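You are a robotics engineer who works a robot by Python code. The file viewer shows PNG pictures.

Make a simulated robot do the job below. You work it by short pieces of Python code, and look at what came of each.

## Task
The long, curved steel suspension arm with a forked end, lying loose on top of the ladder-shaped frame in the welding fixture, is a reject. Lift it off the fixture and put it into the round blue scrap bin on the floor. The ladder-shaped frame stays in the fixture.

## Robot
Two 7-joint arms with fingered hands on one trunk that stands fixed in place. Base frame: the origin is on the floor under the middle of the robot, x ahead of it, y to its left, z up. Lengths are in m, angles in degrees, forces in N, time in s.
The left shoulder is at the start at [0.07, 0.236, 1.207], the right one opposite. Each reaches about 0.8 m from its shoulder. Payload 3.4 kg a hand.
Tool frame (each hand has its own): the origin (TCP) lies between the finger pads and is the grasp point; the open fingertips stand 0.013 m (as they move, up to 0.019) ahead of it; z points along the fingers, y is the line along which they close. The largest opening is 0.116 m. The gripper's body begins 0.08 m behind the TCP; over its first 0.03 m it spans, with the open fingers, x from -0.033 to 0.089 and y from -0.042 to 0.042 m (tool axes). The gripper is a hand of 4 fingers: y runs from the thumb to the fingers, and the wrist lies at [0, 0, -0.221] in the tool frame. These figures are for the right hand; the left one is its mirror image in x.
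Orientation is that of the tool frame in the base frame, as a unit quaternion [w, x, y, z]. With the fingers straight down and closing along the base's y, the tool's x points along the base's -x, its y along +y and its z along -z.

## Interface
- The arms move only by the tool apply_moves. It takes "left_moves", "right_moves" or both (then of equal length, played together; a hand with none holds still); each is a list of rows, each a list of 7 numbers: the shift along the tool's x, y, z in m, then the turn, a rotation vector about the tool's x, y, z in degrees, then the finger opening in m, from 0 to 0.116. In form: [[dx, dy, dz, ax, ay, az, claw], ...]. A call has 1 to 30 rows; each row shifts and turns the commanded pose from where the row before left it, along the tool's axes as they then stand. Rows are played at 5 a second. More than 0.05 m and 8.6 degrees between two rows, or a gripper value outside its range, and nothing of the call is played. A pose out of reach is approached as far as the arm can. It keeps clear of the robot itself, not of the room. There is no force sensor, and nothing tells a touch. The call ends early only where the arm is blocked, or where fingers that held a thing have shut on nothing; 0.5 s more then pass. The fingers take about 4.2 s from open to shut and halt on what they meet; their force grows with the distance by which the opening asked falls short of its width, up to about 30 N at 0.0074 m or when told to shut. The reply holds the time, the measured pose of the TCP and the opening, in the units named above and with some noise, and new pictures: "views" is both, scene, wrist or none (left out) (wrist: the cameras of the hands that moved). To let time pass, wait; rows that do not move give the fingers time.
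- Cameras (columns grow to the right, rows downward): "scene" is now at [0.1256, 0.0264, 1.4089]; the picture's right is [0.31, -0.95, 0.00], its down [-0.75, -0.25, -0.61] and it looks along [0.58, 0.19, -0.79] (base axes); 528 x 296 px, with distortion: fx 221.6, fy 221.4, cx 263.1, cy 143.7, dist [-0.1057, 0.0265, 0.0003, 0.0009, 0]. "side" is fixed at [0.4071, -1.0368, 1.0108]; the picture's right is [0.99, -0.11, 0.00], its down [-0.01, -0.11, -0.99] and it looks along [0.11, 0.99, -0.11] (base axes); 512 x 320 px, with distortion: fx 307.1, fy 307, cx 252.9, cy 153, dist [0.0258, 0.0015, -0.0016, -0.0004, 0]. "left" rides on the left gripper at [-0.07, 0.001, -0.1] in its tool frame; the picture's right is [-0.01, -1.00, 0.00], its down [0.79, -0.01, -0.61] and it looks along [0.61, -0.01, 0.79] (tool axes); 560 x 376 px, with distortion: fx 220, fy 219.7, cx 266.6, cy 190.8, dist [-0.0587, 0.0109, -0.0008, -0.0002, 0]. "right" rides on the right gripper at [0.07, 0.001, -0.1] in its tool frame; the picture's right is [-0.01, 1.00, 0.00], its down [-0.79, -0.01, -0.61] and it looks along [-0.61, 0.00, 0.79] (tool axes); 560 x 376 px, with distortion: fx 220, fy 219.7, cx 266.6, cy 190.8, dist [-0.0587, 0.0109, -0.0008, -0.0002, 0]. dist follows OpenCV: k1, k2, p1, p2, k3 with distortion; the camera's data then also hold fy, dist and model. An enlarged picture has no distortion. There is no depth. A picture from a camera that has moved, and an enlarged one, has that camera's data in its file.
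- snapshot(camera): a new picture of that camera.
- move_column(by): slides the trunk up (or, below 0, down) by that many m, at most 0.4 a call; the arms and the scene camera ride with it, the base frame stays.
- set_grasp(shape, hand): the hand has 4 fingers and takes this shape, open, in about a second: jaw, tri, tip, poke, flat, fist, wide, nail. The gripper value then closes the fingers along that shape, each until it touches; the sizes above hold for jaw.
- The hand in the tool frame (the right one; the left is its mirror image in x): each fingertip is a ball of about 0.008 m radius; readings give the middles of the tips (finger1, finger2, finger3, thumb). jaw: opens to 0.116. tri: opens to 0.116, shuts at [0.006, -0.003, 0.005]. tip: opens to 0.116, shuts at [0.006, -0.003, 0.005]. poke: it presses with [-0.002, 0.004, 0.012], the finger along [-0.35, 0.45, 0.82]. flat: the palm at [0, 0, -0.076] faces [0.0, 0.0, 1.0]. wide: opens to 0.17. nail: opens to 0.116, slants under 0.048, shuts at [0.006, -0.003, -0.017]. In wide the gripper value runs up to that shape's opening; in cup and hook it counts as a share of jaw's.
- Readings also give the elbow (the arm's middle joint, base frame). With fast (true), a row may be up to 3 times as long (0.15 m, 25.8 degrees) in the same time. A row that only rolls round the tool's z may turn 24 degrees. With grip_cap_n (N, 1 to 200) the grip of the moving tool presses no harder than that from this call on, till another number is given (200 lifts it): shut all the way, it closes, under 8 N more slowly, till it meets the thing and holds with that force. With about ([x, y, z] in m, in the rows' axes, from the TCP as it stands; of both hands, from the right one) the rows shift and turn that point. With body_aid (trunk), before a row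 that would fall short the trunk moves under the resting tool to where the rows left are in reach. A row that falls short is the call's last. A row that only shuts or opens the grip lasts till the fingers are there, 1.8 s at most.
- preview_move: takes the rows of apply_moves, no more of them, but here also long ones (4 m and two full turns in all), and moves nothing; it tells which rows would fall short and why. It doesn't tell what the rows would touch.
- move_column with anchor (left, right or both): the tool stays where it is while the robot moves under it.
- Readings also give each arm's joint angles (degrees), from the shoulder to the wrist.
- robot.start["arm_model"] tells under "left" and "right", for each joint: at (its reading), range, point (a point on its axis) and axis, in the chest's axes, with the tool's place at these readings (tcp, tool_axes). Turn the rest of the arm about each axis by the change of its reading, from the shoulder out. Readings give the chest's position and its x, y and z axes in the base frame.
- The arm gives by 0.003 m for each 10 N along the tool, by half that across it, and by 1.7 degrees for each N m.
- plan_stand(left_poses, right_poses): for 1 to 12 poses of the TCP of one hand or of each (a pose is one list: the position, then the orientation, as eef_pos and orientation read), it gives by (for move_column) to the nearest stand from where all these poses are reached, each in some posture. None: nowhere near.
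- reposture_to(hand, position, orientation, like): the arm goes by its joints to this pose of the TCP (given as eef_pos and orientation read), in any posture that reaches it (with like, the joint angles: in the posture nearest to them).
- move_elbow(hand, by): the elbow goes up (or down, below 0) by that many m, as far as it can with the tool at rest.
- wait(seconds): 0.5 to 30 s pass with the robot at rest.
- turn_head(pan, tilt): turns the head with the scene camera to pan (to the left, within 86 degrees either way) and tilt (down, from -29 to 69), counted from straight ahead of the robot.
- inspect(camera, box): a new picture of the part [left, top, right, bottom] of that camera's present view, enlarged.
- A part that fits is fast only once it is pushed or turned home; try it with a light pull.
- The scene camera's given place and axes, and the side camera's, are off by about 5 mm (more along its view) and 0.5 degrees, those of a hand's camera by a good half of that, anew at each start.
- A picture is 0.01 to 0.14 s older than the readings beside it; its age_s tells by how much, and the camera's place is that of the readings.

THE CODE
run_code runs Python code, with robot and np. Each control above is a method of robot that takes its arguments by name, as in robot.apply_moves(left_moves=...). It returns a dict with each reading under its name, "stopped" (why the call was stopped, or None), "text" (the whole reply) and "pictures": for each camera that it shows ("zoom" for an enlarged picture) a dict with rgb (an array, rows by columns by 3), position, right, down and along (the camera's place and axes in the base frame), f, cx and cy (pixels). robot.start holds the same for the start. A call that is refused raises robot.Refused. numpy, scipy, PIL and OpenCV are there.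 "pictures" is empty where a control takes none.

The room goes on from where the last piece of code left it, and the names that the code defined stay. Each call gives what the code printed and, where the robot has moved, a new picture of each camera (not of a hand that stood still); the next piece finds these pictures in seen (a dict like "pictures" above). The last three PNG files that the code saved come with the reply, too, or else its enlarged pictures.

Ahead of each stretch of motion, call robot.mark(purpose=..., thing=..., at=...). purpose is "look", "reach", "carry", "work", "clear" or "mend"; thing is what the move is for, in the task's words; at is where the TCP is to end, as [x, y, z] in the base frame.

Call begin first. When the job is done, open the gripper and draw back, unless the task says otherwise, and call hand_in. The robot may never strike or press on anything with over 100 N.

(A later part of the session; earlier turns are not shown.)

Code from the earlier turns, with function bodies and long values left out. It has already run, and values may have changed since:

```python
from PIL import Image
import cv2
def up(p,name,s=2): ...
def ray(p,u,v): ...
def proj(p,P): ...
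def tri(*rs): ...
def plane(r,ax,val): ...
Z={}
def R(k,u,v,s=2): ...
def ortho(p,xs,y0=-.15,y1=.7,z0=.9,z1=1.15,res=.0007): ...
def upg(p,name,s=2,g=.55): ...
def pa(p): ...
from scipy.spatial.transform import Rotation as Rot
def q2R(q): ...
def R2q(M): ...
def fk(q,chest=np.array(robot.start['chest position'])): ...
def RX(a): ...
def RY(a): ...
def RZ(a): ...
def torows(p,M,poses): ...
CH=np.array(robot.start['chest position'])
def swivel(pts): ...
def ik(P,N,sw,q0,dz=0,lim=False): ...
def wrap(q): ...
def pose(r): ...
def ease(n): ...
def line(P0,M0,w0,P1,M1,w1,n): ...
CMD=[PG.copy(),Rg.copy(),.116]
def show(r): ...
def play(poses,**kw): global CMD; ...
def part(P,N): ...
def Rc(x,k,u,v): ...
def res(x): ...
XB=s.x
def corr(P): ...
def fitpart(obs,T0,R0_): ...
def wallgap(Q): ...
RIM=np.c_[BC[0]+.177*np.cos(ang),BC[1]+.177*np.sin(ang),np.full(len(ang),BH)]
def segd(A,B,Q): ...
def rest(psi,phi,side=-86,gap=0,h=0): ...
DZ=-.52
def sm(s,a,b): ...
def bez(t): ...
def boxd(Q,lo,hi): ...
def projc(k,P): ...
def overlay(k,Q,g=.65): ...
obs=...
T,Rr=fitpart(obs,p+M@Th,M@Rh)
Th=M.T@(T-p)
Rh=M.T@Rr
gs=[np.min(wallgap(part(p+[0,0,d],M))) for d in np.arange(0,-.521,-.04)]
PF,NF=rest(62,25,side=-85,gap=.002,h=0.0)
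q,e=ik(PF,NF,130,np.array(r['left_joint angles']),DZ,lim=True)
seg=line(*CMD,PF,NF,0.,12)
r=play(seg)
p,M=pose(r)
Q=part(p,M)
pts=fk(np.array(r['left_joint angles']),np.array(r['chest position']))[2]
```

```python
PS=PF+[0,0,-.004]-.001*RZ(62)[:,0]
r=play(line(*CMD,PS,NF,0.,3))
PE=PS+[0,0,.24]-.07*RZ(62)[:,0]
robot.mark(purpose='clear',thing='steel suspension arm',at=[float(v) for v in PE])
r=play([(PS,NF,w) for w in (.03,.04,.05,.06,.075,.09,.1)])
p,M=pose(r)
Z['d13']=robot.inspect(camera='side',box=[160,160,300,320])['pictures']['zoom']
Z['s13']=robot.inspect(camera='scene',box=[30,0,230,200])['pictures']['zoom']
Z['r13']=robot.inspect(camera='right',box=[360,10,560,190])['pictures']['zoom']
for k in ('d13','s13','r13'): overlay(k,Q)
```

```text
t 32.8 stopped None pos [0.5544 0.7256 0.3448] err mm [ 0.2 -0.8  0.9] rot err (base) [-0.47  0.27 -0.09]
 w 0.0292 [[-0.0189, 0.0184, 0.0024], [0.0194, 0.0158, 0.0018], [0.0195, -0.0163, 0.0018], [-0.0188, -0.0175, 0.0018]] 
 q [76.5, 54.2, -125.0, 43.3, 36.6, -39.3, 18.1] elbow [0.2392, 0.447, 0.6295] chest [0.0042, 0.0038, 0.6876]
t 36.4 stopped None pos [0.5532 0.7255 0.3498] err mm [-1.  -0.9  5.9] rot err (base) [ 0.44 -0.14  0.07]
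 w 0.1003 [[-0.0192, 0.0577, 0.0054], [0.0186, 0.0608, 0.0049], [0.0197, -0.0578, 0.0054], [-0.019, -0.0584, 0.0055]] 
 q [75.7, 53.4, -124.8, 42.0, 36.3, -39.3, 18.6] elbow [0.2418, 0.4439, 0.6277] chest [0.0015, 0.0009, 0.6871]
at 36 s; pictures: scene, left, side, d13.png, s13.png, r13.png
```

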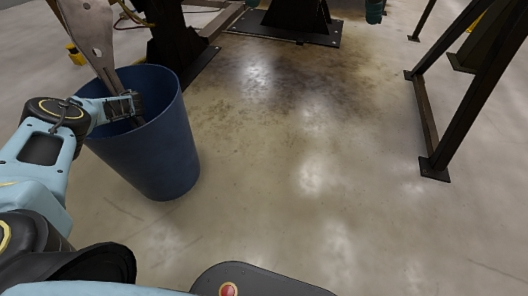

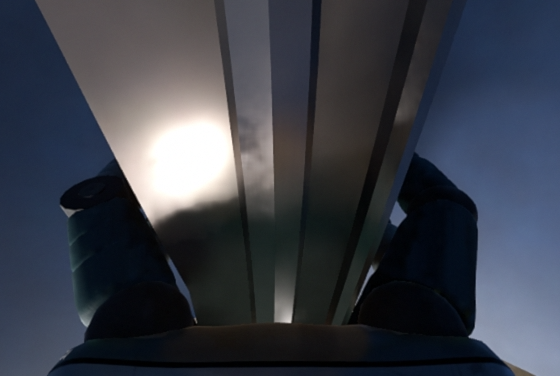

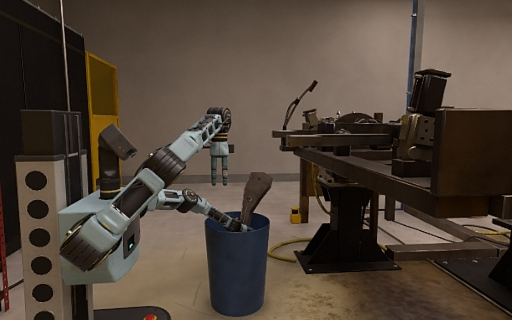

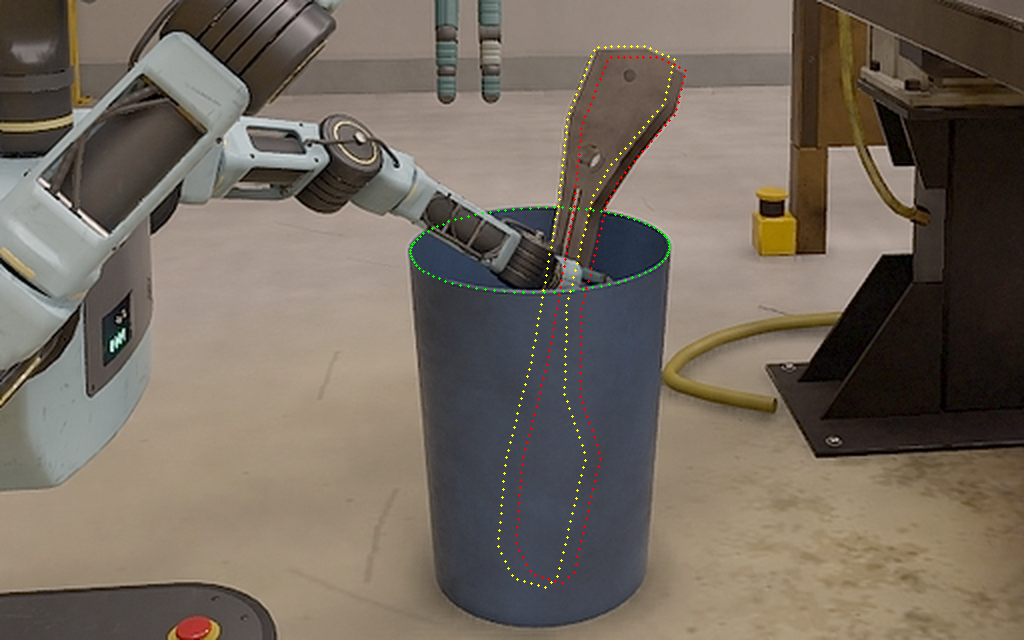

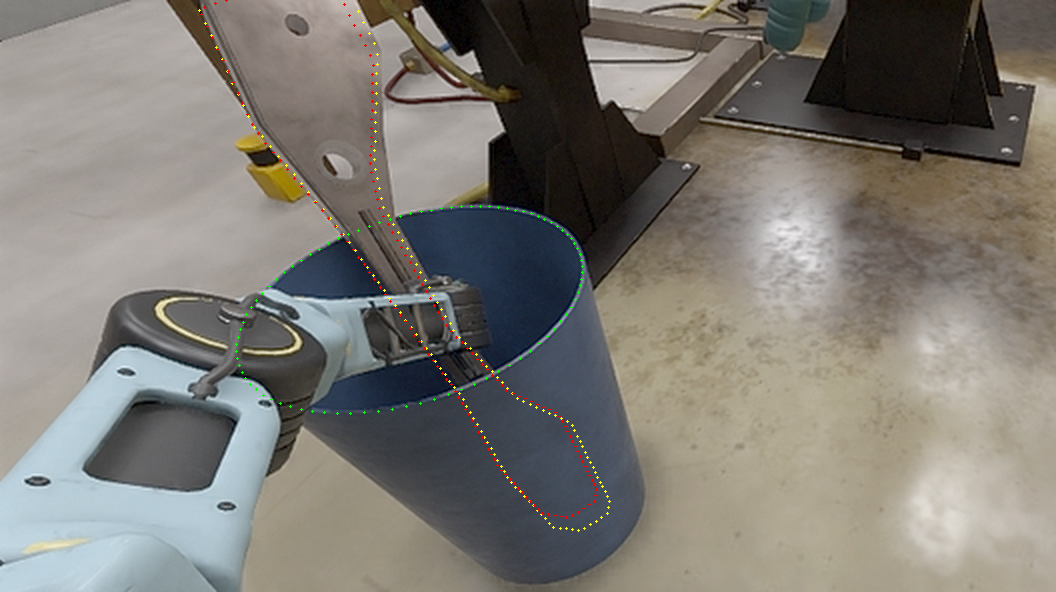

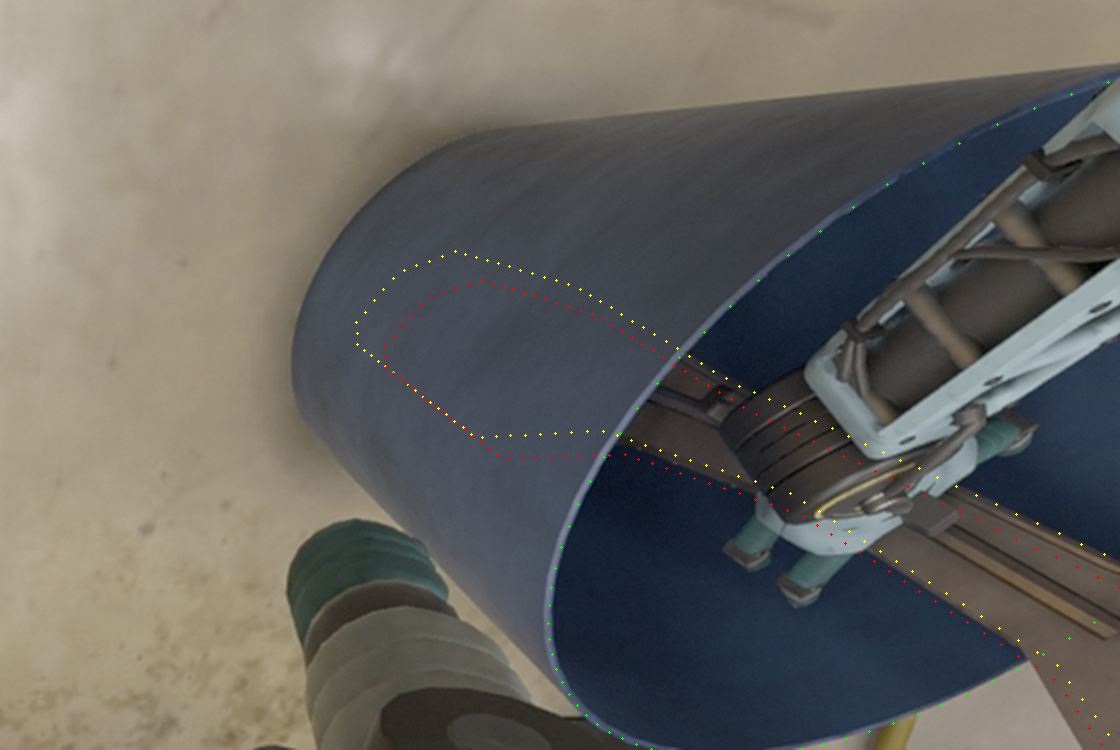

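```python
PE=PS+[0,0,.28]-.11*RZ(62)[:,0]
seg=line(*CMD,PE,NF,.116,14)
q=np.array(r['left_joint angles'])
fing=np.array([[sx*.019,sy*y,z] for sx in(-1,1) for sy in(-1,1) for y,z in((.058,.005),(.059,-.011),(.06,-.037),(.045,-.06))])
ok=True
for P,N,w in seg:
    q,e=ik(P,N,115,q,DZ,lim=True);pts=fk(q,CH+[0,0,DZ])[2]
    Fp=P+fing@N.T
    a=segd(pts[4],pts[5],RIM);b=np.linalg.norm(Fp[:,None]-Q[None],axis=2).min();c=np.linalg.norm(RIM-(P+N@[-.08,0,-.1]),axis=1).min()
    print(round(a,3),round(b,3),round(c,3));ok&=a>.055 and b>.015 and c>.04
pv=robot.preview_move(left_moves=torows(CMD[0],CMD[1],seg));print(pv['text'])
assert ok and 'every row' in pv['text']
robot.mark(purpose='clear',thing='steel suspension arm',at=[float(v) for v in PE])
r=play(seg)
Z['d14']=robot.inspect(camera='side',box=[160,160,300,320])['pictures']['zoom'];overlay('d14',Q)
Z['s14']=robot.inspect(camera='scene',box=[30,0,230,200])['pictures']['zoom'];upg(Z['s14'],'s14.png',g=.7)
Z['d15']=robot.inspect(camera='side',box=[266,80,366,160])['pictures']['zoom'];up(Z['d15'],'d15.png')
```

```text
0.065 0.022 0.218
0.073 0.02 0.211
0.085 0.026 0.196
0.099 0.037 0.178
0.113 0.033 0.158
0.127 0.03 0.14
0.147 0.04 0.126
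0.171 0.057 0.119
0.196 0.076 0.12
0.22 0.095 0.128
0.242 0.112 0.139
0.259 0.126 0.15
0.27 0.135 0.158
0.274 0.139 0.161
every row is in reach
left fingertips at the last pose, as now bent (base frame): [[0.552, 0.599, 0.602], [0.564, 0.614, 0.635], [0.458, 0.667, 0.641], [0.448, 0.65, 0.609]]
t 40.5 stopped None pos [0.5035 0.629  0.6233] err mm [ 0.9 -0.3 -0.6] rot err (base) [ 0.1   0.14 -0.11]
 w 0.1139 [[-0.0192, 0.0662, 0.0034], [0.0186, 0.0658, 0.0045], [0.0188, -0.0663, 0.0038], [-0.0195, -0.066, 0.0037]] 
 q [111.4, 84.1, -104.6, 99.6, 33.9, -85.5, -13.6] elbow [0.1237, 0.5062, 0.6985] chest [0.0012, 0.001, 0.6871]
at 41 s; pictures: scene, left, side, d14.png, s14.png, d15.png
```

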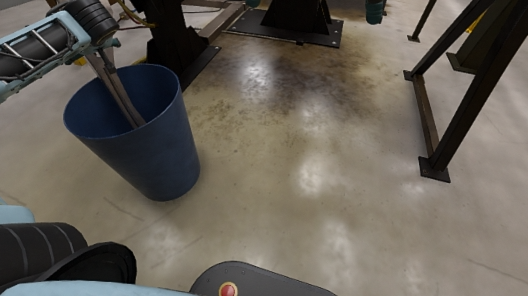

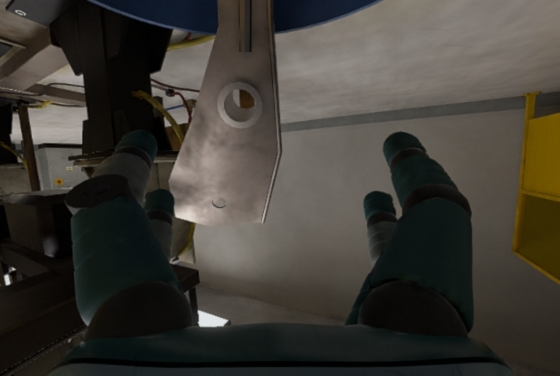

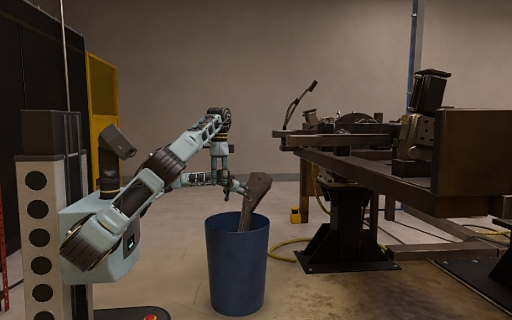

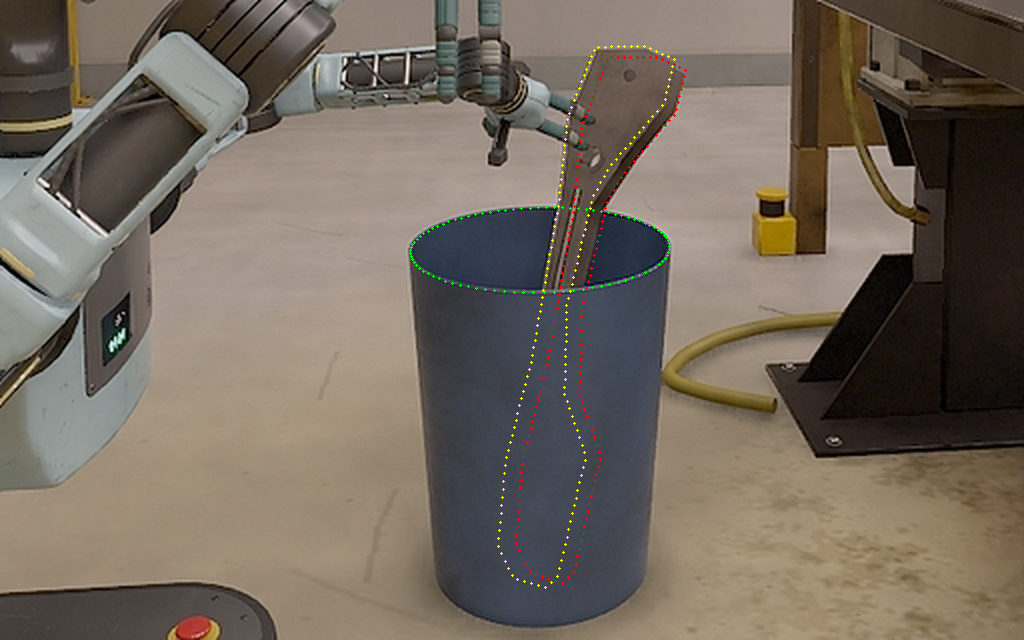

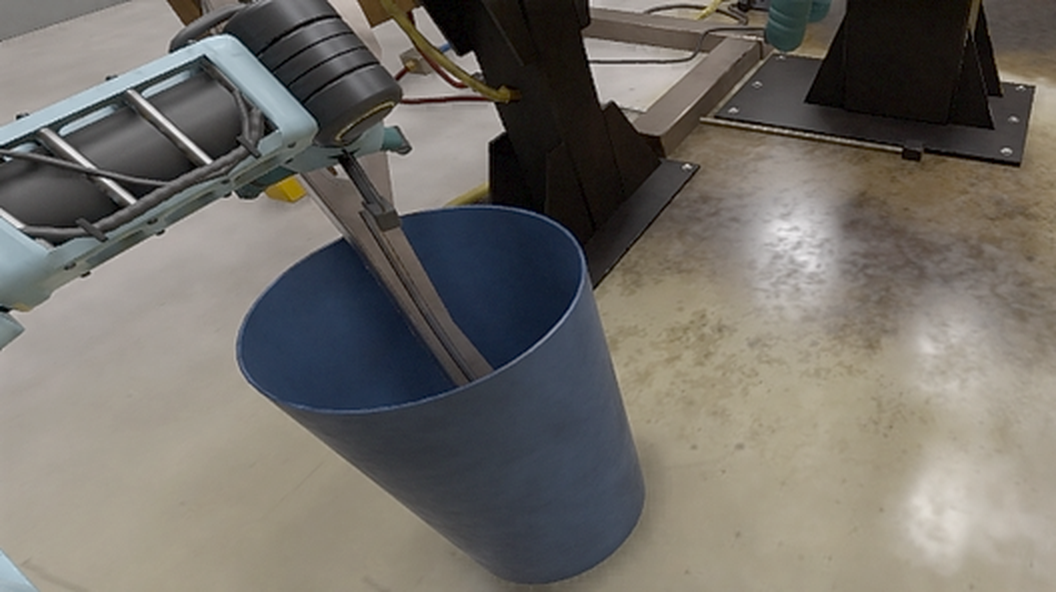

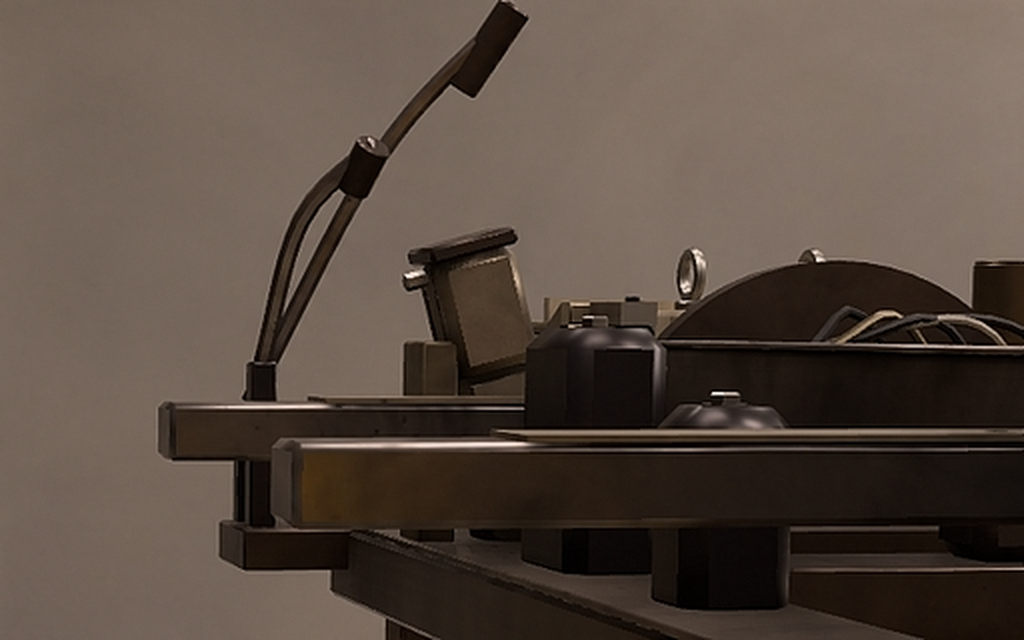

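Request:
hand_in()

```text
Handed in.
```

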